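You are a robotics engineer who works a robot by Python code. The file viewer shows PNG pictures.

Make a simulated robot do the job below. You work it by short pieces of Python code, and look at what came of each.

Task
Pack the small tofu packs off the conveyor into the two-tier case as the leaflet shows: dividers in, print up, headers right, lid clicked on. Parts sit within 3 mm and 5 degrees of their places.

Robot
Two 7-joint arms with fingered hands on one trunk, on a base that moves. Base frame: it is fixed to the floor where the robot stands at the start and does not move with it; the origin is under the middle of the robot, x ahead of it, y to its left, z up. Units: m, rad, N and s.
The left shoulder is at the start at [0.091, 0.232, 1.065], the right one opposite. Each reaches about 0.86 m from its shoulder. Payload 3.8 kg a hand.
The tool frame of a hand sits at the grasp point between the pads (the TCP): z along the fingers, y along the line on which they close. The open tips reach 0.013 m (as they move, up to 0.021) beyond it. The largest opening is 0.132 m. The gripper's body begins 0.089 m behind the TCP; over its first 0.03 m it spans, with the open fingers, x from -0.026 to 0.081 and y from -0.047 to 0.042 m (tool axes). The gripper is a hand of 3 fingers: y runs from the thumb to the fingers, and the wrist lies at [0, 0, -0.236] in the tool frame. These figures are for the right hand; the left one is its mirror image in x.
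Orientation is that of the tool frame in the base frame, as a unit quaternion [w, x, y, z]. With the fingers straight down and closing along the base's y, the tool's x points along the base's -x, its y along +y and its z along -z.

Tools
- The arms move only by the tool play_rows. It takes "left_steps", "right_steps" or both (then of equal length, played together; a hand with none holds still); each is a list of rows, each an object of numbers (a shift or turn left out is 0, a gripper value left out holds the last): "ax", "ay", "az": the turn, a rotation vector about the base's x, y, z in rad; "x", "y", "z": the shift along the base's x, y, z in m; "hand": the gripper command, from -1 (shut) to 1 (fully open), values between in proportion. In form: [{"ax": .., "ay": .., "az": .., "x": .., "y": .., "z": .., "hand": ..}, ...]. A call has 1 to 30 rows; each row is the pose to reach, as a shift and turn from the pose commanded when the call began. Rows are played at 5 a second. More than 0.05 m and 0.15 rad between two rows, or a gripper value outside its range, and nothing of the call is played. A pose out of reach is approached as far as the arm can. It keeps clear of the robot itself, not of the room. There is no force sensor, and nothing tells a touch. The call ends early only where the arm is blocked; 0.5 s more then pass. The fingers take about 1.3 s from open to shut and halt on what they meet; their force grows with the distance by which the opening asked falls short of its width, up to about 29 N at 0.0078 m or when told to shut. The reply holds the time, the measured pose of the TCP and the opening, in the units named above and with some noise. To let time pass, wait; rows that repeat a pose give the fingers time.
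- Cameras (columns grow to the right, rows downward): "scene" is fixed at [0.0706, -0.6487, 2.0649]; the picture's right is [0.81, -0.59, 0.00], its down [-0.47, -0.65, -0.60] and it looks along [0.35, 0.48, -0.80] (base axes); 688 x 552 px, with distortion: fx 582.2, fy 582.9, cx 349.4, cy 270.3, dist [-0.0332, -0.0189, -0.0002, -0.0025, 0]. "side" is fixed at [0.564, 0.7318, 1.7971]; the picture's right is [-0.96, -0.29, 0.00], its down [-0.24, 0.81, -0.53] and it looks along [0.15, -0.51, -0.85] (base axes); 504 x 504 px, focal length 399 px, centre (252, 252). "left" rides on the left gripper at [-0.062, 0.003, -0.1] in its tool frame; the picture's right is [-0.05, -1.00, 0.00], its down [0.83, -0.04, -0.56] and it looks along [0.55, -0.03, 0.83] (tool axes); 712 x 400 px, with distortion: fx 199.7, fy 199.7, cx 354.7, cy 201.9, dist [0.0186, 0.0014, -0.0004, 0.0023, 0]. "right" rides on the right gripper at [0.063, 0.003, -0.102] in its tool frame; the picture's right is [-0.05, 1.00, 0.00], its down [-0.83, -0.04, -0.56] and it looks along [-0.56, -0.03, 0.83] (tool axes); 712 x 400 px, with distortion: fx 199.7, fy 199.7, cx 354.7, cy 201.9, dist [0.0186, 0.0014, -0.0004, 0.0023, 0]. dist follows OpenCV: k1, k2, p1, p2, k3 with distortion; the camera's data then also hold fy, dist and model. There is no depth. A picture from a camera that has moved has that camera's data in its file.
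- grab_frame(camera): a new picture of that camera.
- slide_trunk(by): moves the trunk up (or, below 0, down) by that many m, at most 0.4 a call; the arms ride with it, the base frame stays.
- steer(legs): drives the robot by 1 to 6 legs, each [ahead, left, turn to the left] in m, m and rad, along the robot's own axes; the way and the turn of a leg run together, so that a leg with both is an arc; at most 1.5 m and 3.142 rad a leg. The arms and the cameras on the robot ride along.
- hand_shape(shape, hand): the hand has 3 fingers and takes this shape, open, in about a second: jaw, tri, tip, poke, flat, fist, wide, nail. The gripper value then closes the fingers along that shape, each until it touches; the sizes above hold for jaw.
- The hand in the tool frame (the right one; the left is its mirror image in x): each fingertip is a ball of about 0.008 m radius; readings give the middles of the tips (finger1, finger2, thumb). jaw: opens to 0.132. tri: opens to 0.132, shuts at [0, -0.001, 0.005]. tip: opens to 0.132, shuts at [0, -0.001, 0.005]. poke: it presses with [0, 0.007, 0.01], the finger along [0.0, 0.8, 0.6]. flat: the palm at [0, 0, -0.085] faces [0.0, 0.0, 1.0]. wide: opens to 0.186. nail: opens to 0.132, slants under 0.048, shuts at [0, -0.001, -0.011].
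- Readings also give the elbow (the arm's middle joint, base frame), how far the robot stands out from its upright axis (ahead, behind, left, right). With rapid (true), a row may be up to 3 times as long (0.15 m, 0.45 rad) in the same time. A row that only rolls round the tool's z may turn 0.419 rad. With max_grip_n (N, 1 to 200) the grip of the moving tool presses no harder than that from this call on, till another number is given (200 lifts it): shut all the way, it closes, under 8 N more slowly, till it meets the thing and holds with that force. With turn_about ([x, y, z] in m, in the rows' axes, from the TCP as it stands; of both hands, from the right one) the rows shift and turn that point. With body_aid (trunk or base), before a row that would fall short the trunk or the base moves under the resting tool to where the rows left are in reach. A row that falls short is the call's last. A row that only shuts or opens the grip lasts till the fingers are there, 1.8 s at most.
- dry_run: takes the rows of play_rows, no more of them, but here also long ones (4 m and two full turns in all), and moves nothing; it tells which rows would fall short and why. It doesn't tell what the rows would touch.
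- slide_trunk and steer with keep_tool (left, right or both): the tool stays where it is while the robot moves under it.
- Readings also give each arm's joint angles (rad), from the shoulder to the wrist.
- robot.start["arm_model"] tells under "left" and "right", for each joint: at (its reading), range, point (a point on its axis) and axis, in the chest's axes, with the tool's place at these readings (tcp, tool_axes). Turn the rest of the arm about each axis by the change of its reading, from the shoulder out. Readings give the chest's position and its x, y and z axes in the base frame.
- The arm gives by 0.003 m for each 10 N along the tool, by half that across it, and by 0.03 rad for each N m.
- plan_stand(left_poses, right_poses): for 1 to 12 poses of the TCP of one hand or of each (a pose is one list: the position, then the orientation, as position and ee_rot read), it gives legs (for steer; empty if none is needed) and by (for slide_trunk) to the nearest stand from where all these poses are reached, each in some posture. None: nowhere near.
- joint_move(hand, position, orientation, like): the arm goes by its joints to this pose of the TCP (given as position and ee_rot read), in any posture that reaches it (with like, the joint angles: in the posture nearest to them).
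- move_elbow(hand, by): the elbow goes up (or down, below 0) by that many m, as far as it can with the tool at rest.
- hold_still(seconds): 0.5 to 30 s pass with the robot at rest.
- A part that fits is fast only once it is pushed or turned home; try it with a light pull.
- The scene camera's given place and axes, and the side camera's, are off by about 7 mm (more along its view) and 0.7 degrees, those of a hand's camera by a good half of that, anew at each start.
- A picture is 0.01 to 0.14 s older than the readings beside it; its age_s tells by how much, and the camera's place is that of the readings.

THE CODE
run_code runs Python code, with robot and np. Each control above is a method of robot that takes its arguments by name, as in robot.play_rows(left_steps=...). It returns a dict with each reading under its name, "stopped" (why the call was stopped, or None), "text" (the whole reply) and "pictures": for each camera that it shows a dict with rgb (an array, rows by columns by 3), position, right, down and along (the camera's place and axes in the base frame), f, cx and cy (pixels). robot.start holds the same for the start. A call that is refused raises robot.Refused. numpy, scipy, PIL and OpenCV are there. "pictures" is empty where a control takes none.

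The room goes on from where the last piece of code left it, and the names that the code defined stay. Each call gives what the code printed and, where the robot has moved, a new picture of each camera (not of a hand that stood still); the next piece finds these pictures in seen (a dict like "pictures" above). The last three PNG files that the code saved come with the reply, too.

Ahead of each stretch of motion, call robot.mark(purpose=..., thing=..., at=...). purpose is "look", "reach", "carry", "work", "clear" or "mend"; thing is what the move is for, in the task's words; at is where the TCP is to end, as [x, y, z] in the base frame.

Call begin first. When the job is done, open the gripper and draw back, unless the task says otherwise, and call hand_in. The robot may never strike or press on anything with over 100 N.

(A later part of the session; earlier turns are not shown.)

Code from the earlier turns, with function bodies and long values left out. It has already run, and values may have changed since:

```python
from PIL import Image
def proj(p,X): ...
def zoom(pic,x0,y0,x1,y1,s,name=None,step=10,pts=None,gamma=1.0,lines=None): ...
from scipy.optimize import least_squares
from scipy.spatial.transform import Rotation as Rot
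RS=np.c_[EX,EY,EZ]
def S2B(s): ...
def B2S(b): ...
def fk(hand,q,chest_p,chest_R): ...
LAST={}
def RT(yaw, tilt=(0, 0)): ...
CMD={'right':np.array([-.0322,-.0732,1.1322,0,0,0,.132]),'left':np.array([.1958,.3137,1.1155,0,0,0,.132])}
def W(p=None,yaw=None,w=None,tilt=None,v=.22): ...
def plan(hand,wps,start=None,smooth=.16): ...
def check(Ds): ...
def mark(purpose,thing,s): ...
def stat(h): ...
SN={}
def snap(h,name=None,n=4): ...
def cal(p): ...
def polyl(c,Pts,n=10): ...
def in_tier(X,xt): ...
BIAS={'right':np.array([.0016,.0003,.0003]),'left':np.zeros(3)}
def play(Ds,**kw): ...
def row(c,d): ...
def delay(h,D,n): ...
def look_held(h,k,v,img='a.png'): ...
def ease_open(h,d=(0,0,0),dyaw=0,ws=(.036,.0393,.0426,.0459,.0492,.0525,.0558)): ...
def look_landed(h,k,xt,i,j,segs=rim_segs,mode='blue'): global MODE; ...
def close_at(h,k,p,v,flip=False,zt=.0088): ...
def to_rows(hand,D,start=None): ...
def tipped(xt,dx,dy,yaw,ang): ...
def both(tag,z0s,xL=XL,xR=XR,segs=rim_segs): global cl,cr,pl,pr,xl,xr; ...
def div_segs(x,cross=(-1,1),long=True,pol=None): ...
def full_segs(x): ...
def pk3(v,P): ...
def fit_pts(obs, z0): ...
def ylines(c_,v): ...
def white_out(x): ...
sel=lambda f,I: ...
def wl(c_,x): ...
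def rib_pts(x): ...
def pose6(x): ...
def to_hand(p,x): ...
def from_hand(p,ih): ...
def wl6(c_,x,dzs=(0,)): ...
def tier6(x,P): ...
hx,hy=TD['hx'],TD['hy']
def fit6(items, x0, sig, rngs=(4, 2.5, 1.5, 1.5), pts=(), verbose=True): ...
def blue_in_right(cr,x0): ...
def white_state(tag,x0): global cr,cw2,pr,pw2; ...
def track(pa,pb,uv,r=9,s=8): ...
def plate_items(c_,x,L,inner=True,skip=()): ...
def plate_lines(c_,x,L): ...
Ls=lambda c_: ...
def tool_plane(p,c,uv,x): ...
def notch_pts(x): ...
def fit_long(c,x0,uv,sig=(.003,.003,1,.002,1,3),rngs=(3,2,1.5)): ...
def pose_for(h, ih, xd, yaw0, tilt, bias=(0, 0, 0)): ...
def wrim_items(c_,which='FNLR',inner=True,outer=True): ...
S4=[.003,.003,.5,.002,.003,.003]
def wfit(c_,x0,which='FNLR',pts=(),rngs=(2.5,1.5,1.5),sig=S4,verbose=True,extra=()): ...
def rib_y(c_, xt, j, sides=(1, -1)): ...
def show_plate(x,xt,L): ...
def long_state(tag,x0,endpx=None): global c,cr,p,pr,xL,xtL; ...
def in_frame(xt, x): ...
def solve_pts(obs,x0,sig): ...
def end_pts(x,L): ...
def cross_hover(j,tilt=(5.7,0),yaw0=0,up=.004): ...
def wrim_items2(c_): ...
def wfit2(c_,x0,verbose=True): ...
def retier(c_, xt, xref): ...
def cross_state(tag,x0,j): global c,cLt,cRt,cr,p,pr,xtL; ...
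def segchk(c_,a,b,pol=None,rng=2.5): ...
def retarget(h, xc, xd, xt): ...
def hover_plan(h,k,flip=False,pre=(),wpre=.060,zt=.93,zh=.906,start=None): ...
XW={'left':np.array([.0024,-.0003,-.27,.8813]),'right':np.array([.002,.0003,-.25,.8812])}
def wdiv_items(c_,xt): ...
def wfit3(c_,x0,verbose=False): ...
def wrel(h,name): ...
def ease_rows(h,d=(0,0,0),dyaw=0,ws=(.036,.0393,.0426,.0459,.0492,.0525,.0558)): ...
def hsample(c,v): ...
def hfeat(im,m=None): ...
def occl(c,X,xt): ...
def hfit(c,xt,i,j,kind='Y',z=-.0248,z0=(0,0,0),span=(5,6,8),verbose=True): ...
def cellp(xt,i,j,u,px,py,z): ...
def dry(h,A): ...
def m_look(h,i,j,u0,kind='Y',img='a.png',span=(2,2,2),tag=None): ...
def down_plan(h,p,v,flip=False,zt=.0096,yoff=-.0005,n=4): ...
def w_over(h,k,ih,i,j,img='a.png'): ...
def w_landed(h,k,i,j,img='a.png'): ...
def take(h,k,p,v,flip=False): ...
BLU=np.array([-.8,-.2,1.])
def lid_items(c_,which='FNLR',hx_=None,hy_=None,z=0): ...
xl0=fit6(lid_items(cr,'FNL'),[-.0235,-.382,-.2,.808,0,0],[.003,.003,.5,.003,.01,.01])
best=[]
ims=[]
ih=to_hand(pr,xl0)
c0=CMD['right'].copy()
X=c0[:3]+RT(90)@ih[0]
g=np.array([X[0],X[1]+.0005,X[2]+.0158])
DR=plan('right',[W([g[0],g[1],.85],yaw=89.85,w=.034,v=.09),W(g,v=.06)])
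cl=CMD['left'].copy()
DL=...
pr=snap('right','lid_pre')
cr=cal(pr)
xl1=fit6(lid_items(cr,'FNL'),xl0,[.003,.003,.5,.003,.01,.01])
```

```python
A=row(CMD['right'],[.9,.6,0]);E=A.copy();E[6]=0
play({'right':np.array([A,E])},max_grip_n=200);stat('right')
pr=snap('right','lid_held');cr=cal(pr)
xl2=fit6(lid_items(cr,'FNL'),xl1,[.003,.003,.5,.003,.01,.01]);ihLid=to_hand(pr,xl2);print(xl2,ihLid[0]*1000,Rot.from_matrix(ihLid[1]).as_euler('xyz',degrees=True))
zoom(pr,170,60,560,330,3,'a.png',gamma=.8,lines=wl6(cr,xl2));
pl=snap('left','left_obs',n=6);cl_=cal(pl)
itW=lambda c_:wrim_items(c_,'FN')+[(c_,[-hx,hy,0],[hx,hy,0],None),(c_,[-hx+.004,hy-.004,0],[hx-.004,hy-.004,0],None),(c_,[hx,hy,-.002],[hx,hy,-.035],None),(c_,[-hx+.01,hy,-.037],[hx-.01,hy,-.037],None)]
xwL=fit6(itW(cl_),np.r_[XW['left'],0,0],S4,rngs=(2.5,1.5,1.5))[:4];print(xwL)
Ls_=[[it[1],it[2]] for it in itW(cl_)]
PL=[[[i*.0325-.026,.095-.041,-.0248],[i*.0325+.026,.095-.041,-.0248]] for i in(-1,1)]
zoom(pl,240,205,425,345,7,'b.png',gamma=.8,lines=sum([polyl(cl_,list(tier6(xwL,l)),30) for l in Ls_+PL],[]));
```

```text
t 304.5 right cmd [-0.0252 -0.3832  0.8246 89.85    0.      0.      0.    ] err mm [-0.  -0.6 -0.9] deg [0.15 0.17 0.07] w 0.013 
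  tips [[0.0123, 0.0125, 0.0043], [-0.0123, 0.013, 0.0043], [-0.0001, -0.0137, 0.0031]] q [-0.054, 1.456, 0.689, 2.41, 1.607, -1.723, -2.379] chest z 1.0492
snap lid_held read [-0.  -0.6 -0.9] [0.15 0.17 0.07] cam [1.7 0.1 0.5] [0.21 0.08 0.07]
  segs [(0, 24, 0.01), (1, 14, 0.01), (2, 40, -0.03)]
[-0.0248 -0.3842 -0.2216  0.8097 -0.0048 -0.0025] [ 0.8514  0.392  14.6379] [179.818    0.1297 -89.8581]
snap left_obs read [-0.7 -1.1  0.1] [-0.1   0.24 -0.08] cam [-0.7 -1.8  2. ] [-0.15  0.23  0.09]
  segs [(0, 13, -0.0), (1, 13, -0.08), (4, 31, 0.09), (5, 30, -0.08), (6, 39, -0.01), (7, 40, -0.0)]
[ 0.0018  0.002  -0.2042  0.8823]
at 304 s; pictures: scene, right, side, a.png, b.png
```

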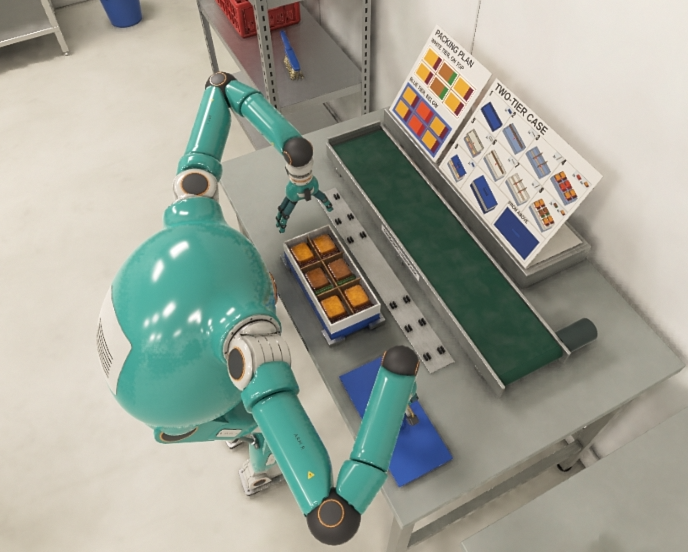

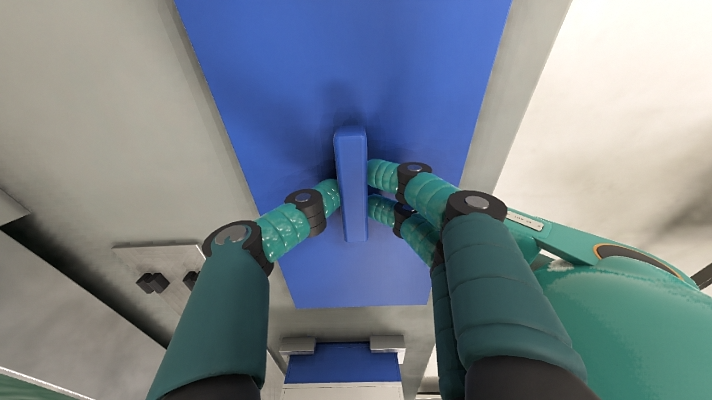

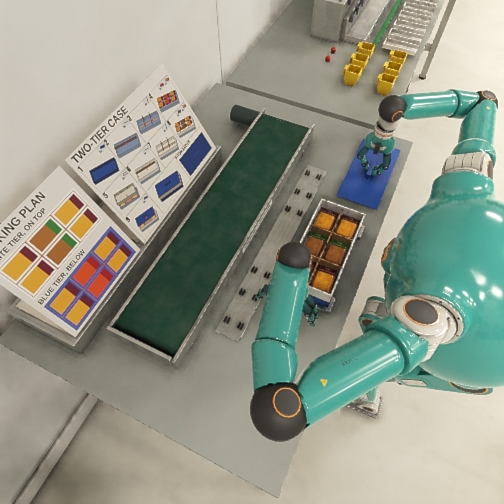

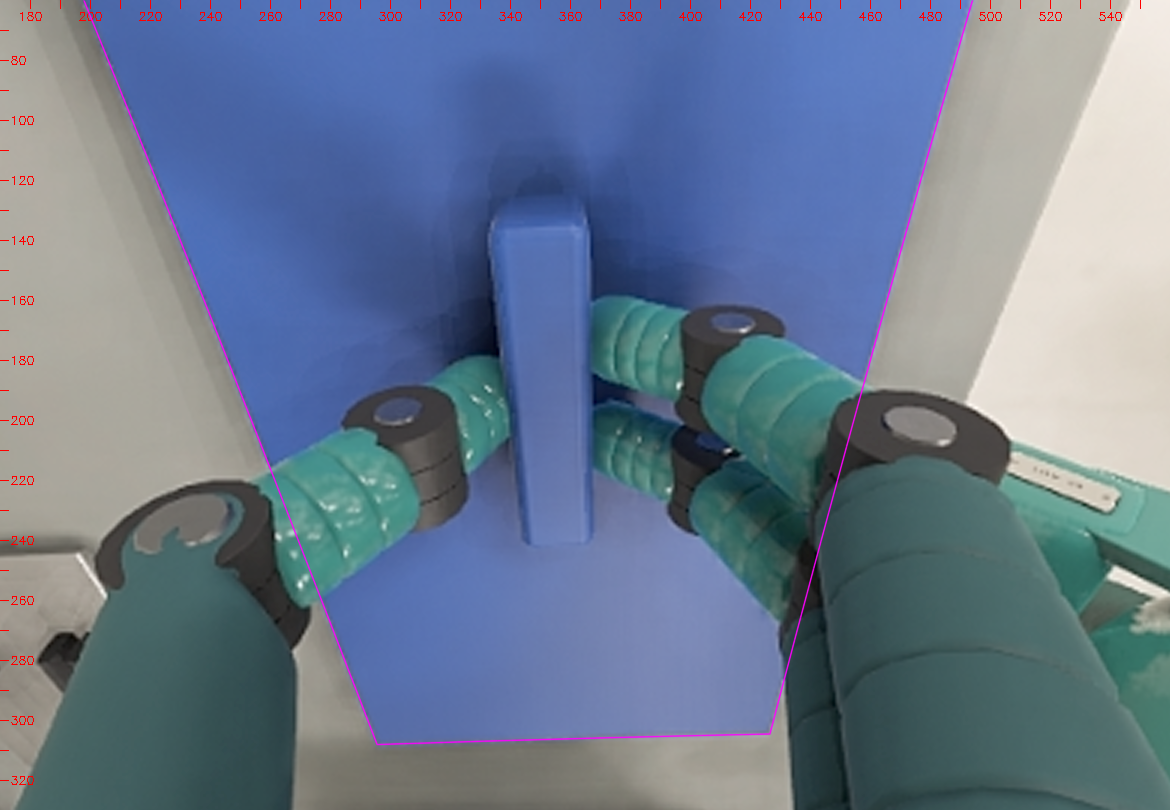

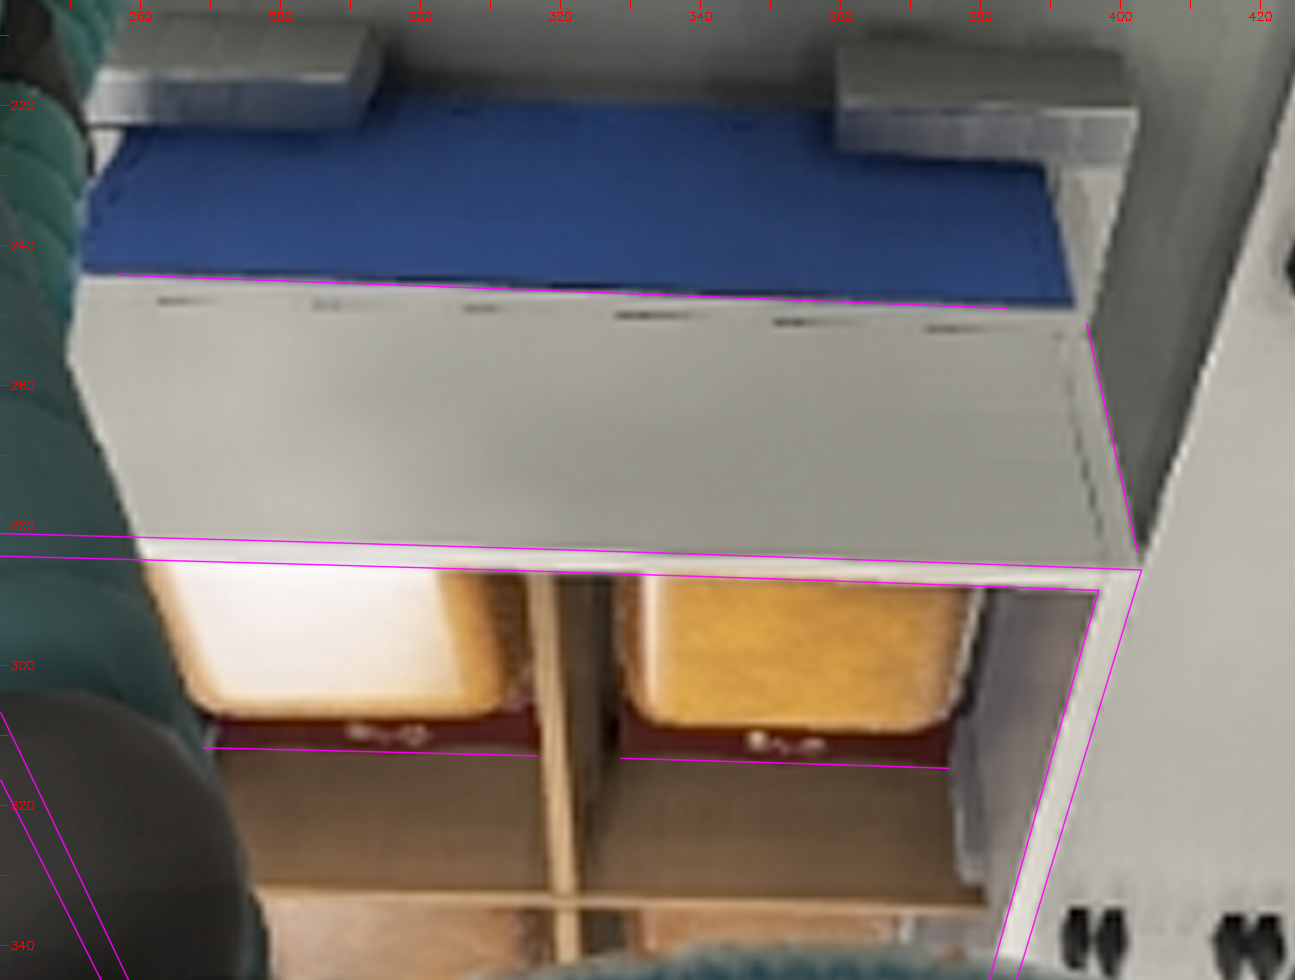

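```python
xt=XW['right'];tp,yw=pose_for('right',ihLid,[xt[0]+.0006,xt[1]-.0003,xt[2],xt[3]+.0145],90,(0,0),bias=BIAS['right']);print(tp,yw)
c0=CMD['right'].copy()
D=plan('right',[W([c0[0],c0[1],.845],v=.07),W([c0[0]+.008,c0[1]+.01,.895],v=.15),W([-.005,-.32,.926],v=.18),W([tp[0],tp[1]-.012,.926],yaw=yw,v=.2),W(tp+[0,0,.008],v=.08),W(tp,v=.04)])
print(len(D));check({'right':np.vstack([D,row(D[-1],[0,0,-22])])});mark('carry','lid',tp-[0,0,.011])
play({'right':D});stat('right')
pr=snap('right','lid_over');cr=cal(pr);pl=snap('left','lid_overL',n=6);cl_=cal(pl)
xlr=from_hand(pr,ihLid);print(xlr)
zoom(pr,170,0,560,340,3,'a.png',gamma=.8,lines=wl6(cr,xlr));zoom(pl,240,205,425,345,7,'b.png',gamma=.8,lines=sum([polyl(cl_,list(tier6(xwL,l)),30) for l in Ls_],[])+wl6(cl_,xlr));
```

```text
[0.0014 0.0006 0.91  ] 89.89189293687755
17
right hand would fall short: row 12, 13, 14, 15, 16, 17, 18 (row 12: joint 2 at its end (1 is at the shoulder); short by 0.025 m and 0.0 rad; another posture of the arm reaches the last pose; with body_aid the robot looks for a place from which the rows are in reach)
right fingertips at the last pose, as now bent (base frame): [[0.524, 0.084, 0.883], [0.528, 0.107, 0.883], [0.552, 0.091, 0.885]]
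Traceback (most recent call last):
  File "code209", line 4, in <module>
    print(len(D));check({'right':np.vstack([D,row(D[-1],[0,0,-22])])});mark('carry','lid',tp-[0,0,.011])
                  ~~~~~^^^^^^^^^^^^^^^^^^^^^^^^^^^^^^^^^^^^^^^^^^^^^^^
  File "code21", line 47, in check
    if 'short' in t: print(t);raise RuntimeError('out of reach')
                              ^^^^^^^^^^^^^^^^^^^^^^^^^^^^^^^^^^
RuntimeError: out of reach
at 304 s; pictures: scene, side
```

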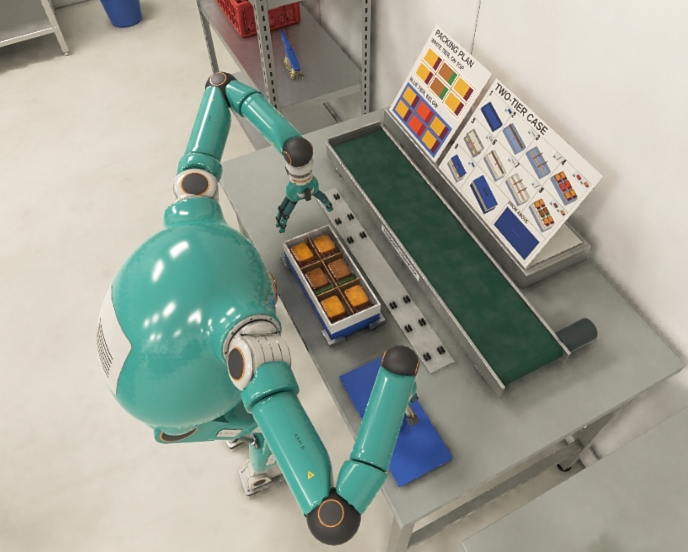

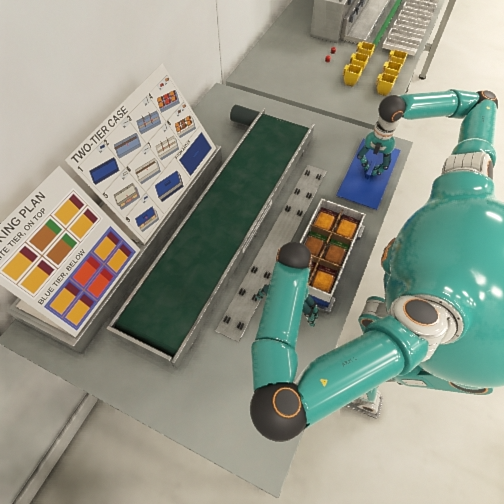

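```python
c0=CMD['right'].copy()
def tail_(): return [W([tp[0],tp[1]-.012,.926],yaw=yw,v=.2),W(tp+[0,0,.008],v=.08),W(tp,v=.04)]
C={}
for nm,w in dict(
 a=[W([c0[0],c0[1],.84],v=.07),W([.01,-.345,.86],v=.15),W([.025,-.32,.926],v=.18)],
 b=[W([c0[0],c0[1],.84],v=.07),W([.04,-.345,.855],v=.15),W([.05,-.32,.926],v=.18)],
 c=[W([c0[0],c0[1],.84],v=.07),W([.08,-.345,.855],v=.15),W([.08,-.32,.926],v=.18)],
 d=[W([c0[0],c0[1],.84],v=.07),W([-.02,-.335,.85],v=.15),W([-.01,-.32,.926],v=.18)],
 e=[W([c0[0],c0[1],.84],v=.07),W([.05,-.36,.89],v=.15),W([.08,-.32,.926],v=.18)]).items():
    D=plan('right',w+tail_());C[nm]=D;t=robot.dry_run(right_steps=to_rows('right',np.vstack([D,row(D[-1],[0,0,-22])])))['text'];print(nm,len(D),t[:200].replace('\n',' | '))
print(robot.start['arm_model']['right']['range'],LAST['right_elbow'],B2S(LAST['right_elbow']),LAST['chest position'])
for k in('R1_over','lid_hover','Y5_m7'):print(k,SN[k]['read']['right_joint angles'],B2S(SN[k]['read']['right_elbow']))
```

```text
a 17 right hand would fall short: row 12, 13, 14, 15, 16, 17, 18 (row 12: joint 2 at its end (1 is at the shoulder); short by 0.025 m and 0.0 rad; another posture of the arm reaches the last pose; with bod
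b 18 right hand would fall short: row 13, 14, 15, 16, 17, 18, 19 (row 13: joint 2 at its end (1 is at the shoulder); short by 0.029 m and 0.0 rad; another posture of the arm reaches the last pose; with bod
c 20 right hand would fall short: row 15, 16, 17, 18, 19, 20, 21 (row 15: joint 2 at its end (1 is at the shoulder); short by 0.039 m and 0.0 rad; another posture of the arm reaches the last pose; with bod
d 17 right hand would fall short: row 12, 13, 14, 15, 16, 17, 18 (row 12: joint 2 at its end (1 is at the shoulder); short by 0.024 m and 0.0 rad; another posture of the arm reaches the last pose; with bod
e 19 right hand would fall short: row 14, 15, 16, 17, 18, 19, 20 (row 14: joint 2 at its end (1 is at the shoulder); short by 0.041 m and 0.017 rad; another posture of the arm reaches the last pose; with b
[[-1.15192, 2.96706], [-0.40143, 2.56563], [-2.56563, 2.56563], [0.03491, 2.51327], [-2.86234, 2.86234], [-2.00713, 2.00713], [-3.00197, 3.00197]] [0.193, -0.4233, 1.0143] [-0.2588 -0.5643  1.0143] [0.2609, 0.1376, 1.0492]
R1_over [2.039, 0.695, -1.21, 2.084, 1.662, -1.628, -1.26] [ 0.0866 -0.2831  1.0746]
lid_hover [0.187, 1.415, 0.724, 2.388, 1.742, -1.958, -2.323] [-0.229  -0.5631  0.9949]
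Y5_m7 [1.943, 1.044, -1.023, 2.47, 1.932, -1.632, -1.246] [ 0.0455 -0.3946  1.0806]
at 304 s; pictures: scene, side
```

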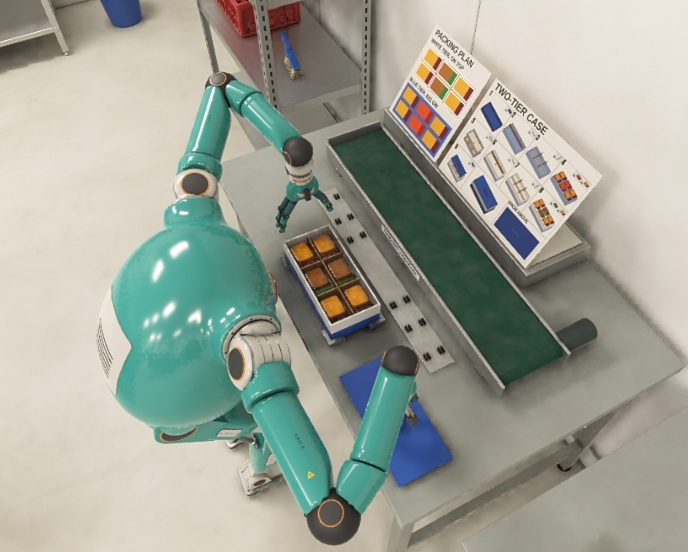

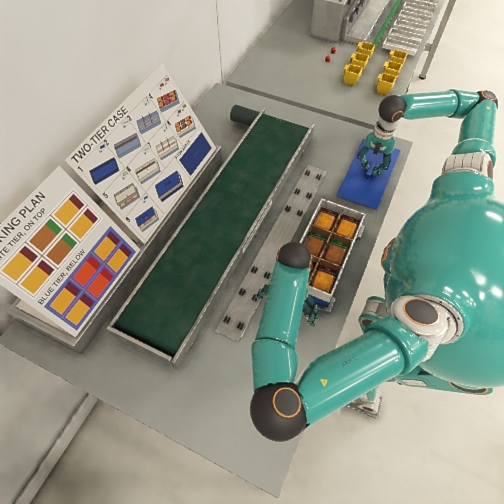

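```python
import itertools,re
def tryp(w):
    D=plan('right',w);D2=np.vstack([D,row(D[-1],[0,0,-22])])
    if len(D2)>30:D2=D2[np.unique(np.linspace(0,len(D2)-1,30).round().astype(int))]
    t=robot.dry_run(right_steps=to_rows('right',D2))['text'];m=re.search(r'\(row (\d+): ([^;]*); short by ([\d.]+)',t)
    return D,('ok' if 'short' not in t else (m.group(1),m.group(2)[:22],m.group(3)) if m else t[:80])
for x,z,yv in itertools.product((-.025,.05,.14),(.93,.97),(90,65,115)):
    w=[W([c0[0],c0[1],.845],v=.07),W([x,-.37,z],yaw=yv,v=.18),W([(x+tp[0])/2,-.2,z],yaw=(yv+90)/2),W([tp[0],tp[1]-.012,.926],yaw=yw,v=.2),W(tp,v=.05)]
    print(x,z,yv,tryp(w)[1])
for x in(.08,.13):
  for y in(-.40,-.33):
    w=[W([c0[0],c0[1],.845],v=.07),W([x,y,.85],v=.18),W([x+.03,-.3,.926]),W([tp[0],tp[1]-.012,.926],yaw=yw,v=.2),W(tp,v=.05)];print(x,y,tryp(w)[1])
```

```text
-0.025 0.93 90 ('12', 'joint 2 at its end (1 ', '0.029')
-0.025 0.93 65 ('13', 'joint 2 at its end (1 ', '0.031')
-0.025 0.93 115 ('13', 'joint 2 at its end (1 ', '0.03')
-0.025 0.97 90 ('14', 'joint 2 at its end (1 ', '0.038')
-0.025 0.97 65 ('14', 'joint 2 at its end (1 ', '0.038')
-0.025 0.97 115 ('14', 'joint 2 at its end (1 ', '0.038')
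0.05 0.93 90 ('13', 'joint 2 at its end (1 ', '0.034')
0.05 0.93 65 ('13', 'joint 2 at its end (1 ', '0.034')
0.05 0.93 115 ('13', 'joint 2 at its end (1 ', '0.034')
0.05 0.97 90 ('14', 'joint 2 at its end (1 ', '0.036')
0.05 0.97 65 ('14', 'joint 2 at its end (1 ', '0.036')
0.05 0.97 115 ('14', 'joint 2 at its end (1 ', '0.036')
0.14 0.93 90 ('15', 'joint 2 at its end (1 ', '0.011')
0.14 0.93 65 ok
0.14 0.93 115 ('15', 'joint 2 at its end (1 ', '0.011')
0.14 0.97 90 ('16', 'joint 2 at its end (1 ', '0.04')
0.14 0.97 65 ('16', 'joint 2 at its end (1 ', '0.04')
0.14 0.97 115 ('16', 'joint 2 at its end (1 ', '0.04')
0.08 -0.4 ('14', 'joint 2 at its end (1 ', '0.01')
0.08 -0.33 ('13', 'joint 2 at its end (1 ', '0.005')
0.13 -0.4 ok
0.13 -0.33 ('15', 'joint 2 at its end (1 ', '0.02')
at 304 s; pictures: scene, side
```

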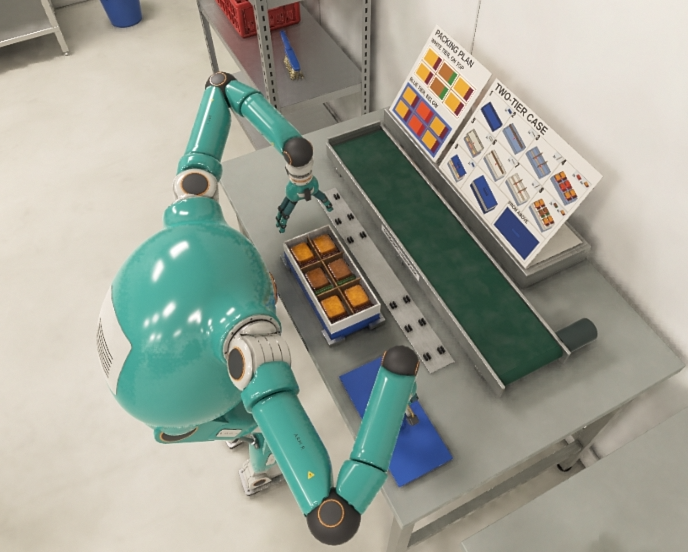

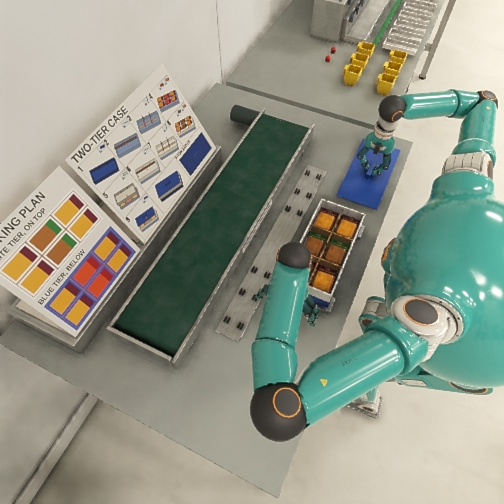

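```python
print({k:v for k,v in LAST.items() if 'chest' in k})
AM=robot.start['arm_model']['right'];RNG=np.array(AM['range'])
CP=np.array(LAST['chest position']);key=[k for k in LAST if 'chest' in k and 'ax' in k];print(key)
```

```text
{'chest position': [0.2609, 0.1376, 1.0492], 'chest axes': [[0.8631, -0.137, -0.4861], [0.1568, 0.9876, 0.0], [0.48, -0.0763, 0.8739]]}
['chest axes']
at 304 s; pictures: none, as the robot has not moved
```

```python
AM=robot.start['arm_model'];CR=np.array(LAST['chest axes']).T;q0=np.array(LAST['right_joint angles'])
P0,R0,pts=fk('right',q0,CP,CR);print(B2S(P0),B2S(pts[3]),B2S(LAST['right_elbow']))
def ik_q1(pos,yaw,q1,qi):
    Rt=RS@RT(yaw);Pt=S2B(pos)
    def f(a):
        P,R_,_=fk('right',np.r_[q1,a],CP,CR);return np.r_[(P-Pt)*10,Rot.from_matrix(R_@Rt.T).as_rotvec()]
    so=least_squares(f,qi[1:],max_nfev=40);q=np.r_[q1,so.x];return q,so.cost<1e-7
for pos in([-.025,-.383,.8246],[-.025,-.383,.87],[-.01,-.33,.926],[0,-.25,.926],[0,-.15,.926],[0,0,.91]):
    print(pos)
    for q1 in(-1.1,-.6,-.3,0,.3,.6,1,1.4,1.8,2.1):
        for qi in([0,1.4,.8-q1,2.4,1.6,-1.7,-2.2],[0,.8,.9-q1,2.3,1.7,-1.7,-1.4],[0,2.,.8-q1,2.4,1.6,-1.7,-2.]):
            q,ok=ik_q1(np.array(pos),90,q1,np.array(qi))
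            if ok and abs(q[5])<2.25 and q[5]<0 and abs(q[4]-1.7)<1:print('   ',q.round(2),'elbow',B2S(fk('right',q,CP,CR)[2][3]).round(3),'' if np.all((q>RNG[:,0])&(q<RNG[:,1])) else 'LIMIT');break
```

```text
[-0.0248 -0.3838  0.8245] [-0.2579 -0.5653  1.015 ] [-0.2588 -0.5643  1.0143]
[-0.025, -0.383, 0.8246]
    [-1.1   1.68  1.45  2.38  1.67 -1.3  -2.41] elbow [-0.259 -0.552  1.139] 
    [-0.6   1.63  1.06  2.39  1.66 -1.44 -2.4 ] elbow [-0.262 -0.561  1.097] 
    [-0.3   1.56  0.84  2.4   1.64 -1.57 -2.39] elbow [-0.262 -0.566  1.06 ] 
    [ 0.    1.43  0.66  2.42  1.6  -1.76 -2.38] elbow [-0.256 -0.564  1.003] 
    [ 0.3   1.17  0.57  2.43  1.51 -2.1  -2.38] elbow [-0.232 -0.54   0.913] LIMIT
    [ 1.    2.33 -0.82  2.47  1.87 -0.94 -2.53] elbow [-0.242 -0.501  1.23 ] 
    [ 1.4   2.23 -1.14  2.48  1.77 -1.11 -2.47] elbow [-0.254 -0.527  1.189] 
    [ 1.8   2.2  -1.49  2.49  1.7  -1.23 -2.45] elbow [-0.261 -0.54   1.156] 
    [ 2.1   2.21 -1.75  2.49  1.65 -1.32 -2.44] elbow [-0.265 -0.547  1.132] 
[-0.025, -0.383, 0.87]
    [-1.1   1.65  1.62  2.36  1.8  -1.42 -2.44] elbow [-0.269 -0.551  1.144] 
    [-0.6   1.62  1.23  2.37  1.78 -1.57 -2.41] elbow [-0.265 -0.561  1.101] 
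    [-0.3   1.58  1.01  2.38  1.77 -1.68 -2.38] elbow [-0.259 -0.565  1.068] 
    [ 0.    1.49  0.81  2.39  1.75 -1.83 -2.35] elbow [-0.247 -0.566  1.024] 
    [ 0.3   1.32  0.67  2.4   1.7  -2.07 -2.31] elbow [-0.222 -0.555  0.961] LIMIT
    [ 1.    2.47 -0.73  2.44  2.09 -0.97 -2.68] elbow [-0.264 -0.473  1.262] 
    [ 1.4   2.31 -0.99  2.46  1.94 -1.19 -2.56] elbow [-0.274 -0.515  1.206] 
    [ 1.8   2.25 -1.31  2.47  1.86 -1.35 -2.5 ] elbow [-0.276 -0.535  1.164] 
    [ 2.1   2.24 -1.56  2.47  1.8  -1.44 -2.47] elbow [-0.275 -0.544  1.137] 
[-0.01, -0.33, 0.926]
    [-1.1   1.81  1.89  2.34  1.95 -1.58 -2.25] elbow [-0.218 -0.545  1.149] 
    [-0.6   1.82  1.44  2.34  1.97 -1.63 -2.23] elbow [-0.212 -0.548  1.133] 
    [-0.3   1.81  1.17  2.34  1.98 -1.67 -2.21] elbow [-0.208 -0.551  1.123] 
    [ 0.    1.78  0.91  2.35  1.98 -1.71 -2.19] elbow [-0.202 -0.553  1.11 ] 
    [ 0.3   1.73  0.66  2.37  1.98 -1.78 -2.16] elbow [-0.193 -0.555  1.089] 
    [ 0.6   1.6   0.45  2.38  1.96 -1.92 -2.09] elbow [-0.171 -0.555  1.049] 
    [ 1.    2.39 -0.38  2.41  2.23 -1.2  -2.5 ] elbow [-0.251 -0.482  1.254] 
    [ 1.4   2.15 -0.63  2.43  2.09 -1.44 -2.33] elbow [-0.233 -0.528  1.187] 
    [ 1.8   2.08 -0.99  2.45  2.03 -1.53 -2.28] elbow [-0.223 -0.54   1.16 ] 
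    [ 2.1   2.06 -1.28  2.46  1.99 -1.58 -2.25] elbow [-0.219 -0.544  1.148] 
[0, -0.25, 0.926]
    [-1.1   2.09  1.98  2.36  1.95 -1.6  -1.94] elbow [-0.132 -0.518  1.143] 
    [-0.6   2.08  1.47  2.35  2.01 -1.52 -1.97] elbow [-0.141 -0.514  1.165] 
    [-0.3   2.09  1.17  2.36  2.05 -1.47 -1.99] elbow [-0.146 -0.51   1.178] 
    [ 0.    2.13  0.86  2.37  2.1  -1.41 -2.03] elbow [-0.153 -0.505  1.195] 
    [ 0.3   2.21  0.52  2.38  2.16 -1.31 -2.09] elbow [-0.166 -0.491  1.224] 
    [ 1.4   1.52 -0.33  2.46  1.99 -1.86 -1.77] elbow [-0.082 -0.521  1.067] 
    [ 1.8   1.71 -0.84  2.48  2.01 -1.64 -1.87] elbow [-0.113 -0.525  1.129] 
    [ 2.1   1.75 -1.18  2.49  2.01 -1.57 -1.9 ] elbow [-0.121 -0.523  1.149] 
[0, -0.15, 0.926]
    [-1.1   2.49  2.07  2.31  1.91 -1.67 -1.58] elbow [-0.032 -0.445  1.124] 
    [-0.6   2.43  1.54  2.3   2.04 -1.42 -1.69] elbow [-0.062 -0.441  1.195] 
    [-0.3   2.46  1.22  2.31  2.14 -1.28 -1.77] elbow [-0.082 -0.429  1.233] 
    [ 0.    2.55  0.89  2.32  2.27 -1.12 -1.9 ] elbow [-0.11  -0.404  1.275] 
    [ 0.3   2.78  0.52  2.33  2.55 -0.9  -2.18] elbow [-0.156 -0.345  1.327] LIMIT
    [ 1.8   1.15 -0.71  2.43  1.94 -1.86 -1.39] elbow [ 0.023 -0.432  1.066] 
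    [ 2.1   1.31 -1.08  2.44  1.98 -1.62 -1.49] elbow [-0.004 -0.448  1.137] 
[0, 0, 0.91]
    [-1.1   3.05  2.09  2.05  1.73 -1.78 -1.31] elbow [ 0.046 -0.288  1.08 ] LIMIT
    [-0.6   2.94  1.58  2.04  2.03 -1.33 -1.45] elbow [ 0.008 -0.293  1.205] LIMIT
    [-0.3   2.97  1.27  2.04  2.24 -1.1  -1.61] elbow [-0.033 -0.273  1.264] LIMIT
    [ 0.    3.1   0.96  2.05  2.58 -0.89 -1.88] elbow [-0.09  -0.231  1.313] LIMIT
    [ 1.8   0.47 -0.75  2.16  1.65 -2.12 -1.12] elbow [ 0.084 -0.239  0.988] LIMIT
    [ 2.1   0.7  -1.08  2.17  1.8  -1.71 -1.18] elbow [ 0.085 -0.283  1.097]
at 304 s; pictures: none, as the robot has not moved
```

```python
def lid_clear(D):
    G=np.array([[x,y,-.009] for x in np.linspace(-hx,hx,5) for y in np.linspace(-hy,hy,59)]);mt=mg=1
    Dd=np.vstack([np.linspace(a,b,4,endpoint=False) for a,b in zip(np.vstack([CMD['right'][None],D[:-1]]),D)])
    for d in Dd:
        R_=RT(d[3],d[4:6]);X=(G@ihLid[1].T+ihLid[0])@R_.T+d[:3];m=(abs(X[:,0]-.002)<hx+.01)&(abs(X[:,1])<hy+.012)
        if m.any() and d[1]<-.03:mt=min(mt,X[m,2].min()-.8815)
        if d[1]>-.375:mg=min(mg,X[:,2].min()-.8155)
    return round(mt*1000),round(mg*1000)
R_={}
for tx,ty,z1,x1 in itertools.product((8,14,20),(0,-8),(.895,.91),(-.005,.03)):
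    w=[W([c0[0],c0[1],.842],v=.07),W([x1-.01,-.345,z1-.008],tilt=(tx*.9,ty*.9),v=.16),W([x1,-.27,z1+.008],tilt=(tx,ty),v=.2),W([tp[0],-.17,.932],tilt=(tx*.3,ty*.3),v=.2),W([tp[0],tp[1]-.012,.926],yaw=yw,tilt=(0,0),v=.2),W(tp+[0,0,.008],v=.08),W(tp,v=.04)]
    D,r=tryp(w);R_[tx,ty,z1,x1]=D;print(tx,ty,z1,x1,r,lid_clear(D))
```

```text
8 0 0.895 -0.005 ('11', 'joint 2 at its end (1 ', '0.019') (10, 7)
8 0 0.895 0.03 ok (11, 8)
8 0 0.91 -0.005 ('12', 'joint 2 at its end (1 ', '0.027') (20, 11)
8 0 0.91 0.03 ('12', 'joint 2 at its end (1 ', '0.02') (20, 11)
8 -8 0.895 -0.005 ('11', 'joint 2 at its end (1 ', '0.018') (1, 5)
8 -8 0.895 0.03 ('12', 'joint 2 at its end (1 ', '0.023') (2, 6)
8 -8 0.91 -0.005 ('12', 'joint 2 at its end (1 ', '0.026') (16, 9)
8 -8 0.91 0.03 ('12', 'joint 2 at its end (1 ', '0.02') (15, 9)
14 0 0.895 -0.005 ('11', 'joint 2 at its end (1 ', '0.015') (19, 4)
14 0 0.895 0.03 ok (20, 5)
14 0 0.91 -0.005 ('12', 'joint 2 at its end (1 ', '0.023') (20, 8)
14 0 0.91 0.03 ('12', 'joint 2 at its end (1 ', '0.017') (20, 8)
14 -8 0.895 -0.005 ('11', 'joint 2 at its end (1 ', '0.014') (15, 2)
14 -8 0.895 0.03 ('12', 'joint 2 at its end (1 ', '0.019') (15, 3)
14 -8 0.91 -0.005 ('12', 'joint 2 at its end (1 ', '0.022') (19, 6)
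14 -8 0.91 0.03 ('12', 'joint 2 at its end (1 ', '0.017') (19, 6)
20 0 0.895 -0.005 ('12', 'joint 2 at its end (1 ', '0.018') (19, 2)
20 0 0.895 0.03 ok (19, 2)
20 0 0.91 -0.005 ('12', 'joint 2 at its end (1 ', '0.019') (19, 5)
20 0 0.91 0.03 ok (19, 5)
20 -8 0.895 -0.005 ('12', 'joint 2 at its end (1 ', '0.016') (19, -2)
20 -8 0.895 0.03 ('12', 'joint 2 at its end (1 ', '0.015') (19, -2)
20 -8 0.91 -0.005 ('12', 'joint 2 at its end (1 ', '0.017') (19, 3)
20 -8 0.91 0.03 ('12', 'joint 2 at its end (1 ', '0.012') (19, 4)
at 304 s; pictures: scene, side
```

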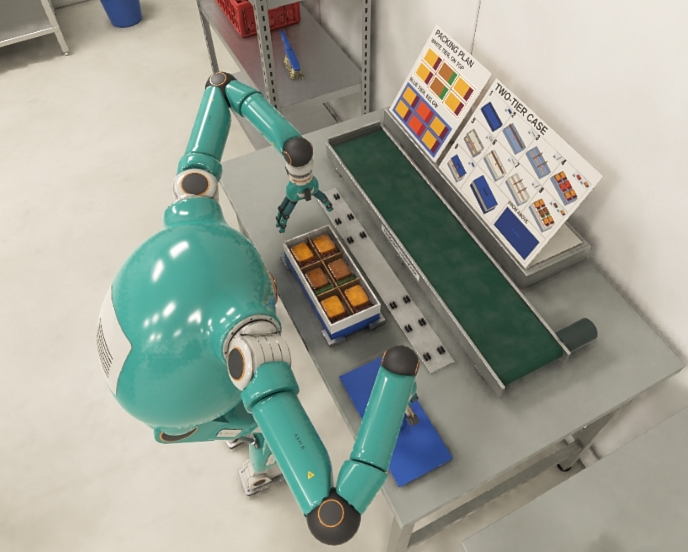

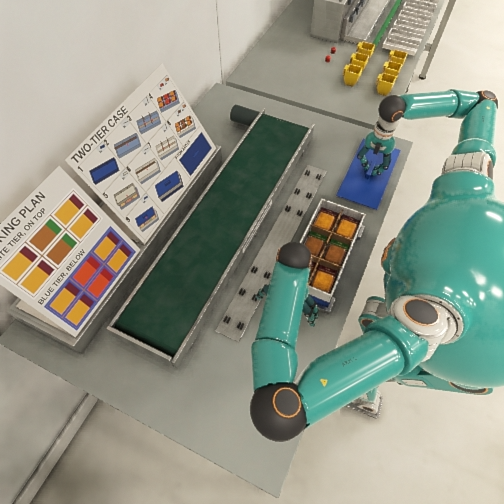

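```python
def lid_clear(D):
    G=np.array([[x,y,-.009] for x in np.linspace(-hx,hx,7) for y in np.linspace(-hy,hy,59)]);mt=mg=mr=1
    Dd=np.vstack([np.linspace(a,b,4,endpoint=False) for a,b in zip(np.vstack([CMD['right'][None],D[:-1]]),D)])
    for d in Dd:
        R_=RT(d[3],d[4:6]);X=(G@ihLid[1].T+ihLid[0])@R_.T+d[:3];m=(abs(X[:,0]-.002)<hx+.01)&(abs(X[:,1])<hy+.012)
        if m.any() and d[1]<-.03:mt=min(mt,X[m,2].min()-.8815)
        if d[1]>-.375:mg=min(mg,X[:,2].min()-.800)
        m=(X[:,0]>.085)&(X[:,1]>-.40)
        if m.any():mr=min(mr,X[m,2].min()-.8155)
    return round(mt*1000),round(mg*1000),round(mr*1000)
def lidpath(tx,z1,x1,ty=0): return [W([c0[0],c0[1],.845],v=.07),W([x1-.02,-.35,z1-.008],tilt=(tx*.8,ty*.8),v=.16),W([x1,-.27,z1+.008],tilt=(tx,ty),v=.17),W([x1*.4,-.17,.932],tilt=(tx*.3,ty*.3),v=.2),W([tp[0],tp[1]-.012,.926],yaw=yw,tilt=(0,0),v=.2),W(tp+[0,0,.008],v=.08),W(tp,v=.04)]
for tx,z1,x1 in itertools.product((12,16),(.895,.903,.91),(.04,.055,.07)):
    D,r=tryp(lidpath(tx,z1,x1));print(tx,z1,x1,r,lid_clear(D),len(D))
```

```text
12 0.895 0.04 ok (19, 24, 38) 18
12 0.895 0.055 ok (19, 26, 32) 18
12 0.895 0.07 ok (19, 26, 29) 18
12 0.903 0.04 ('13', 'joint 2 at its end (1 ', '0.026') (20, 29, 44) 18
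12 0.903 0.055 ok (20, 29, 38) 18
12 0.903 0.07 ok (20, 27, 33) 19
12 0.91 0.04 ok (20, 31, 51) 18
12 0.91 0.055 ok (20, 31, 45) 18
12 0.91 0.07 ok (20, 31, 37) 19
16 0.895 0.04 ok (19, 22, 31) 18
16 0.895 0.055 ok (19, 24, 30) 18
16 0.895 0.07 ok (19, 24, 27) 18
16 0.903 0.04 ok (19, 26, 39) 18
16 0.903 0.055 ok (20, 26, 35) 18
16 0.903 0.07 ok (19, 25, 32) 19
16 0.91 0.04 ok (19, 28, 45) 18
16 0.91 0.055 ok (20, 28, 44) 18
16 0.91 0.07 ok (19, 29, 36) 19
at 304 s; pictures: scene, side
```

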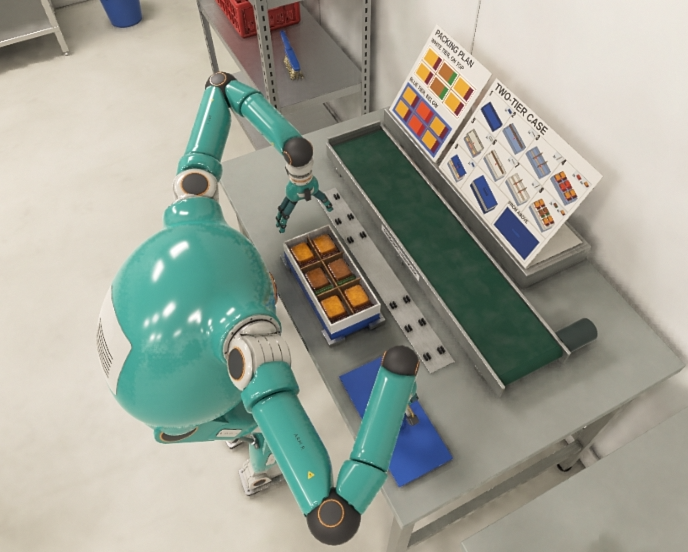

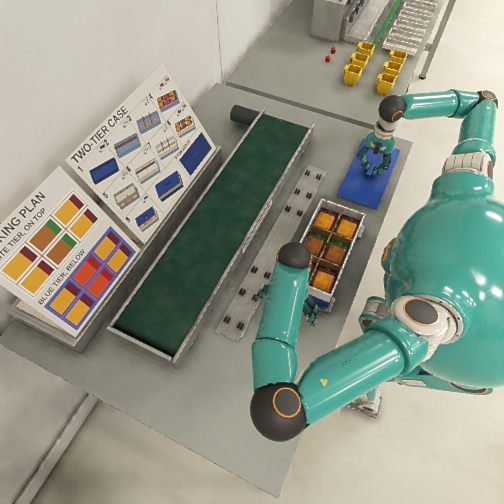

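```python
tp[2]=.9115
D,r=tryp(lidpath(16,.900,.062));print(r,lid_clear(D));assert r=='ok'
mark('carry','lid',tp-[0,0,.0125])
play({'right':D});stat('right')
pr=snap('right','lid_over');cr=cal(pr);pl=snap('left','lid_overL',n=6);cl_=cal(pl)
xlr=from_hand(pr,ihLid);print(xlr)
zoom(pr,170,0,560,340,3,'a.png',gamma=.8,lines=wl6(cr,xlr));zoom(pl,240,205,425,345,7,'b.png',gamma=.8,lines=sum([polyl(cl_,list(tier6(xwL,l)),30) for l in Ls_],[])+wl6(cl_,xlr));
```

```text
ok (19, 25, 33)
t 309.2 right cmd [ 0.0014  0.0006  0.9115 89.8919  0.      0.      0.    ] err mm [0.5 1.2 0. ] deg [ 0.32  0.03 -0.22] w 0.0128 
  tips [[0.0123, 0.0125, 0.0043], [-0.0123, 0.013, 0.0043], [-0.0001, -0.0137, 0.0031]] q [2.107, 0.707, -1.079, 2.166, 1.803, -1.714, -1.183] chest z 1.0482
snap lid_over read [0.5 1.2 0. ] [ 0.32  0.03 -0.22] cam [1.5 1.8 1. ] [ 0.27 -0.02 -0.24]
snap lid_overL read [-0.6 -1.2 -0.2] [-0.19  0.31 -0.08] cam [-0.7 -1.9  1.7] [-0.16  0.23  0.08]
[ 0.002   0.0013 -0.4816  0.8974  0.1159 -0.125 ]
at 309 s; pictures: scene, right, side, a.png, b.png
```

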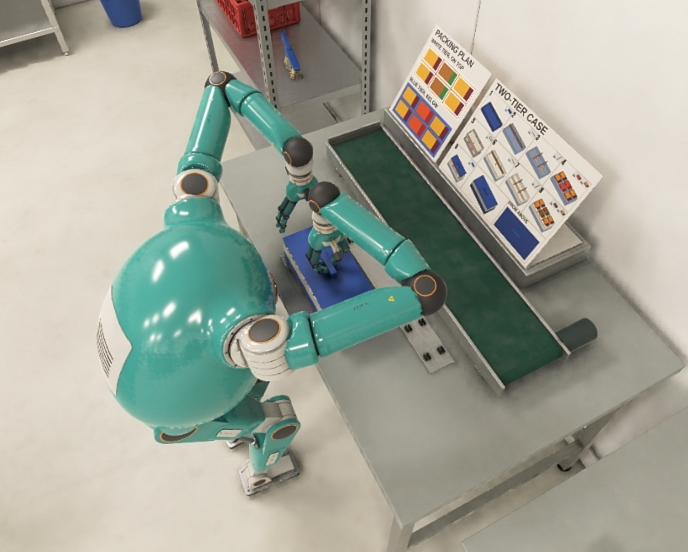

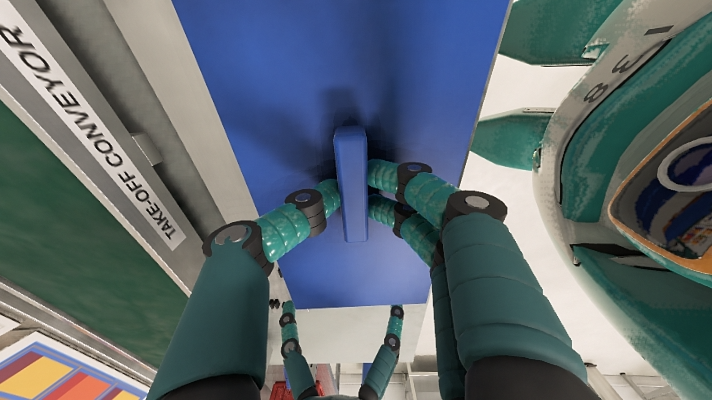

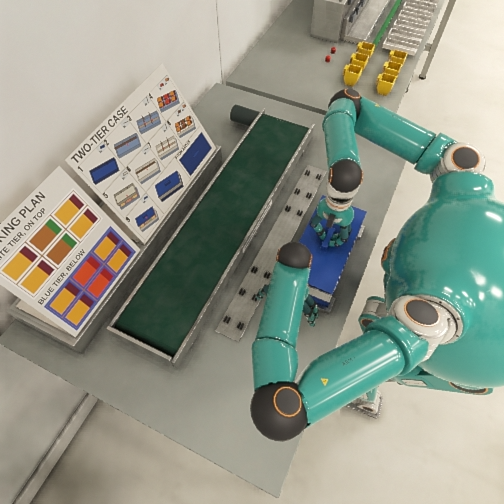

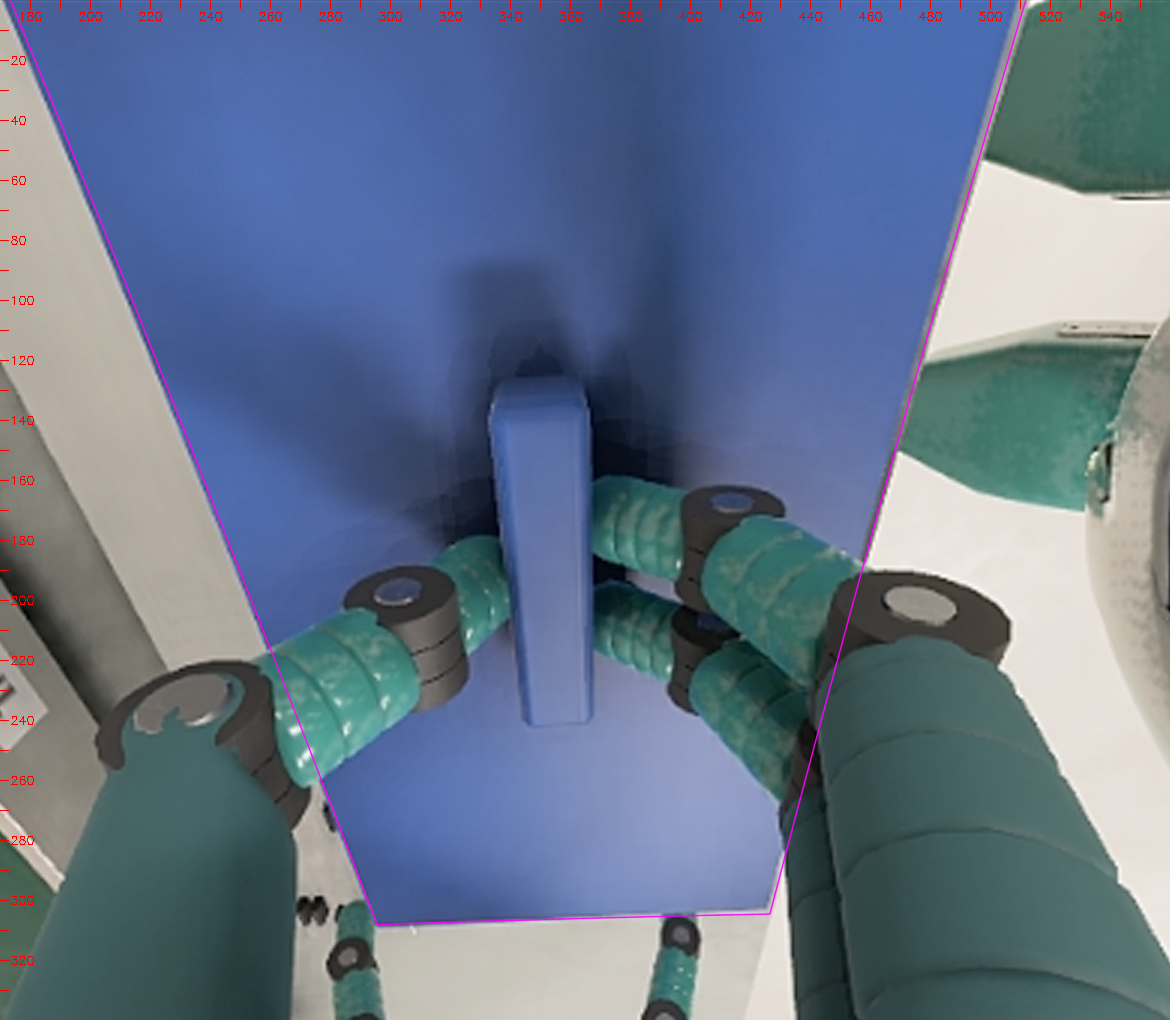

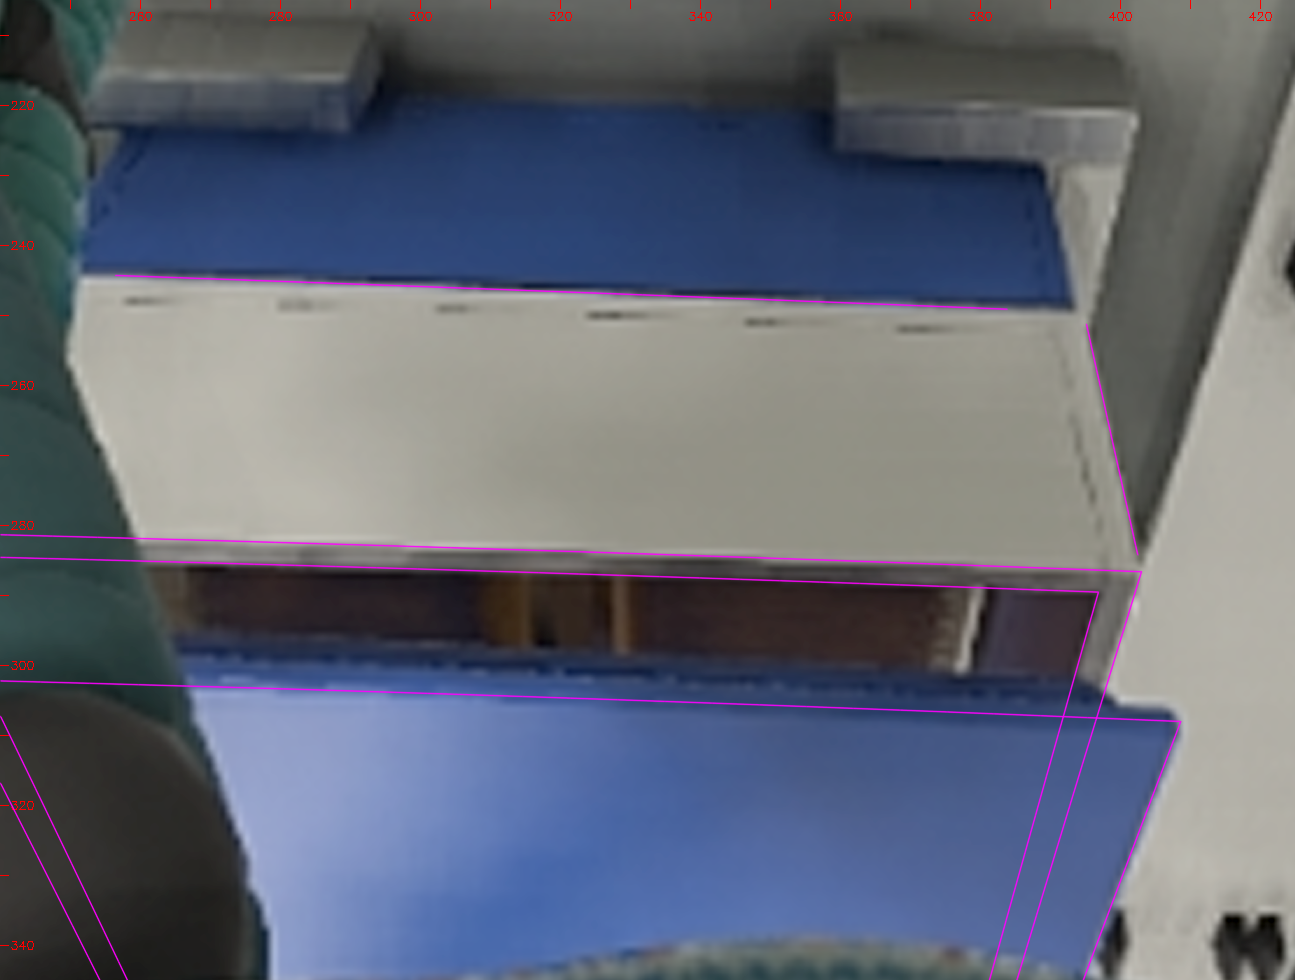

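```python
xwL=fit6([i for n,i in enumerate(itW(cl_)) if n>=4],np.r_[xwL,0,0],[.002,.0005,.02,.0005,.001,.001],rngs=(1.5,1.5))[:4];print('tier in left',xwL)
x6=fit6(lid_items(cr,'FNL'),xlr,[.002,.002,.5,.001,.5,1.],rngs=(3,2,1.5));print('lid, right cam',x6)
itLl=[(cl_,[hx,hy,0],[hx,0,0],None),(cl_,[-.03,hy,0],[hx,hy,0],None)]
xL6=fit6(itLl,x6,[.002,.002,.5,.0005,.01,1.],rngs=(2,1.5));print('lid, left cam',xL6)
print('left-end corners in the tier, by left cam',in_tier(tier6(xL6,[[hx,hy,0],[-hx,hy,0],[hx,0,0]]),xwL).round(1))
print('by right cam',in_tier(tier6(x6,[[hx,hy,0],[-hx,hy,0],[hx,-hy,0],[-hx,-hy,0]]),XW['right']).round(1))
zoom(pl,355,270,420,320,18,'b.png',gamma=.65,pts=proj(cl_,S2B(tier6(xL6,[[hx,hy,0],[hx,hy,-.003],[hx-.0045,hy-.0045,-.003],[hx-.0045,hy-.0045,-.009]]))));
zoom(pl,255,275,345,315,14,'a.png',gamma=.65);
```

```text
segs [(0, 30, 0.12), (1, 28, -0.08), (2, 39, 0.0), (3, 40, 0.0)]
tier in left [ 0.0017  0.0021 -0.203   0.8824]
  segs [(0, 20, -0.0), (1, 9, 0.02), (2, 32, 0.0)]
lid, right cam [ 0.0021  0.0017 -0.4895  0.8972 -0.0176 -1.2745]
  segs [(0, 12, 0.01), (1, 38, 0.02)]
lid, left cam [ 0.0021 -0.0002 -0.3355  0.8973 -0.0175 -1.1   ]
left-end corners in the tier, by left cam [[ 68.1 142.4  16.1]
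 [-66.5 142.7  13.6]
 [ 67.7  -2.4  16.2]]
by right cam [[  68.   145.9   17.5]
 [ -66.6  146.5   14.5]
 [  66.7 -143.7   17.5]
 [ -67.8 -143.1   14.5]]
at 309 s; pictures: b.png, a.png
```

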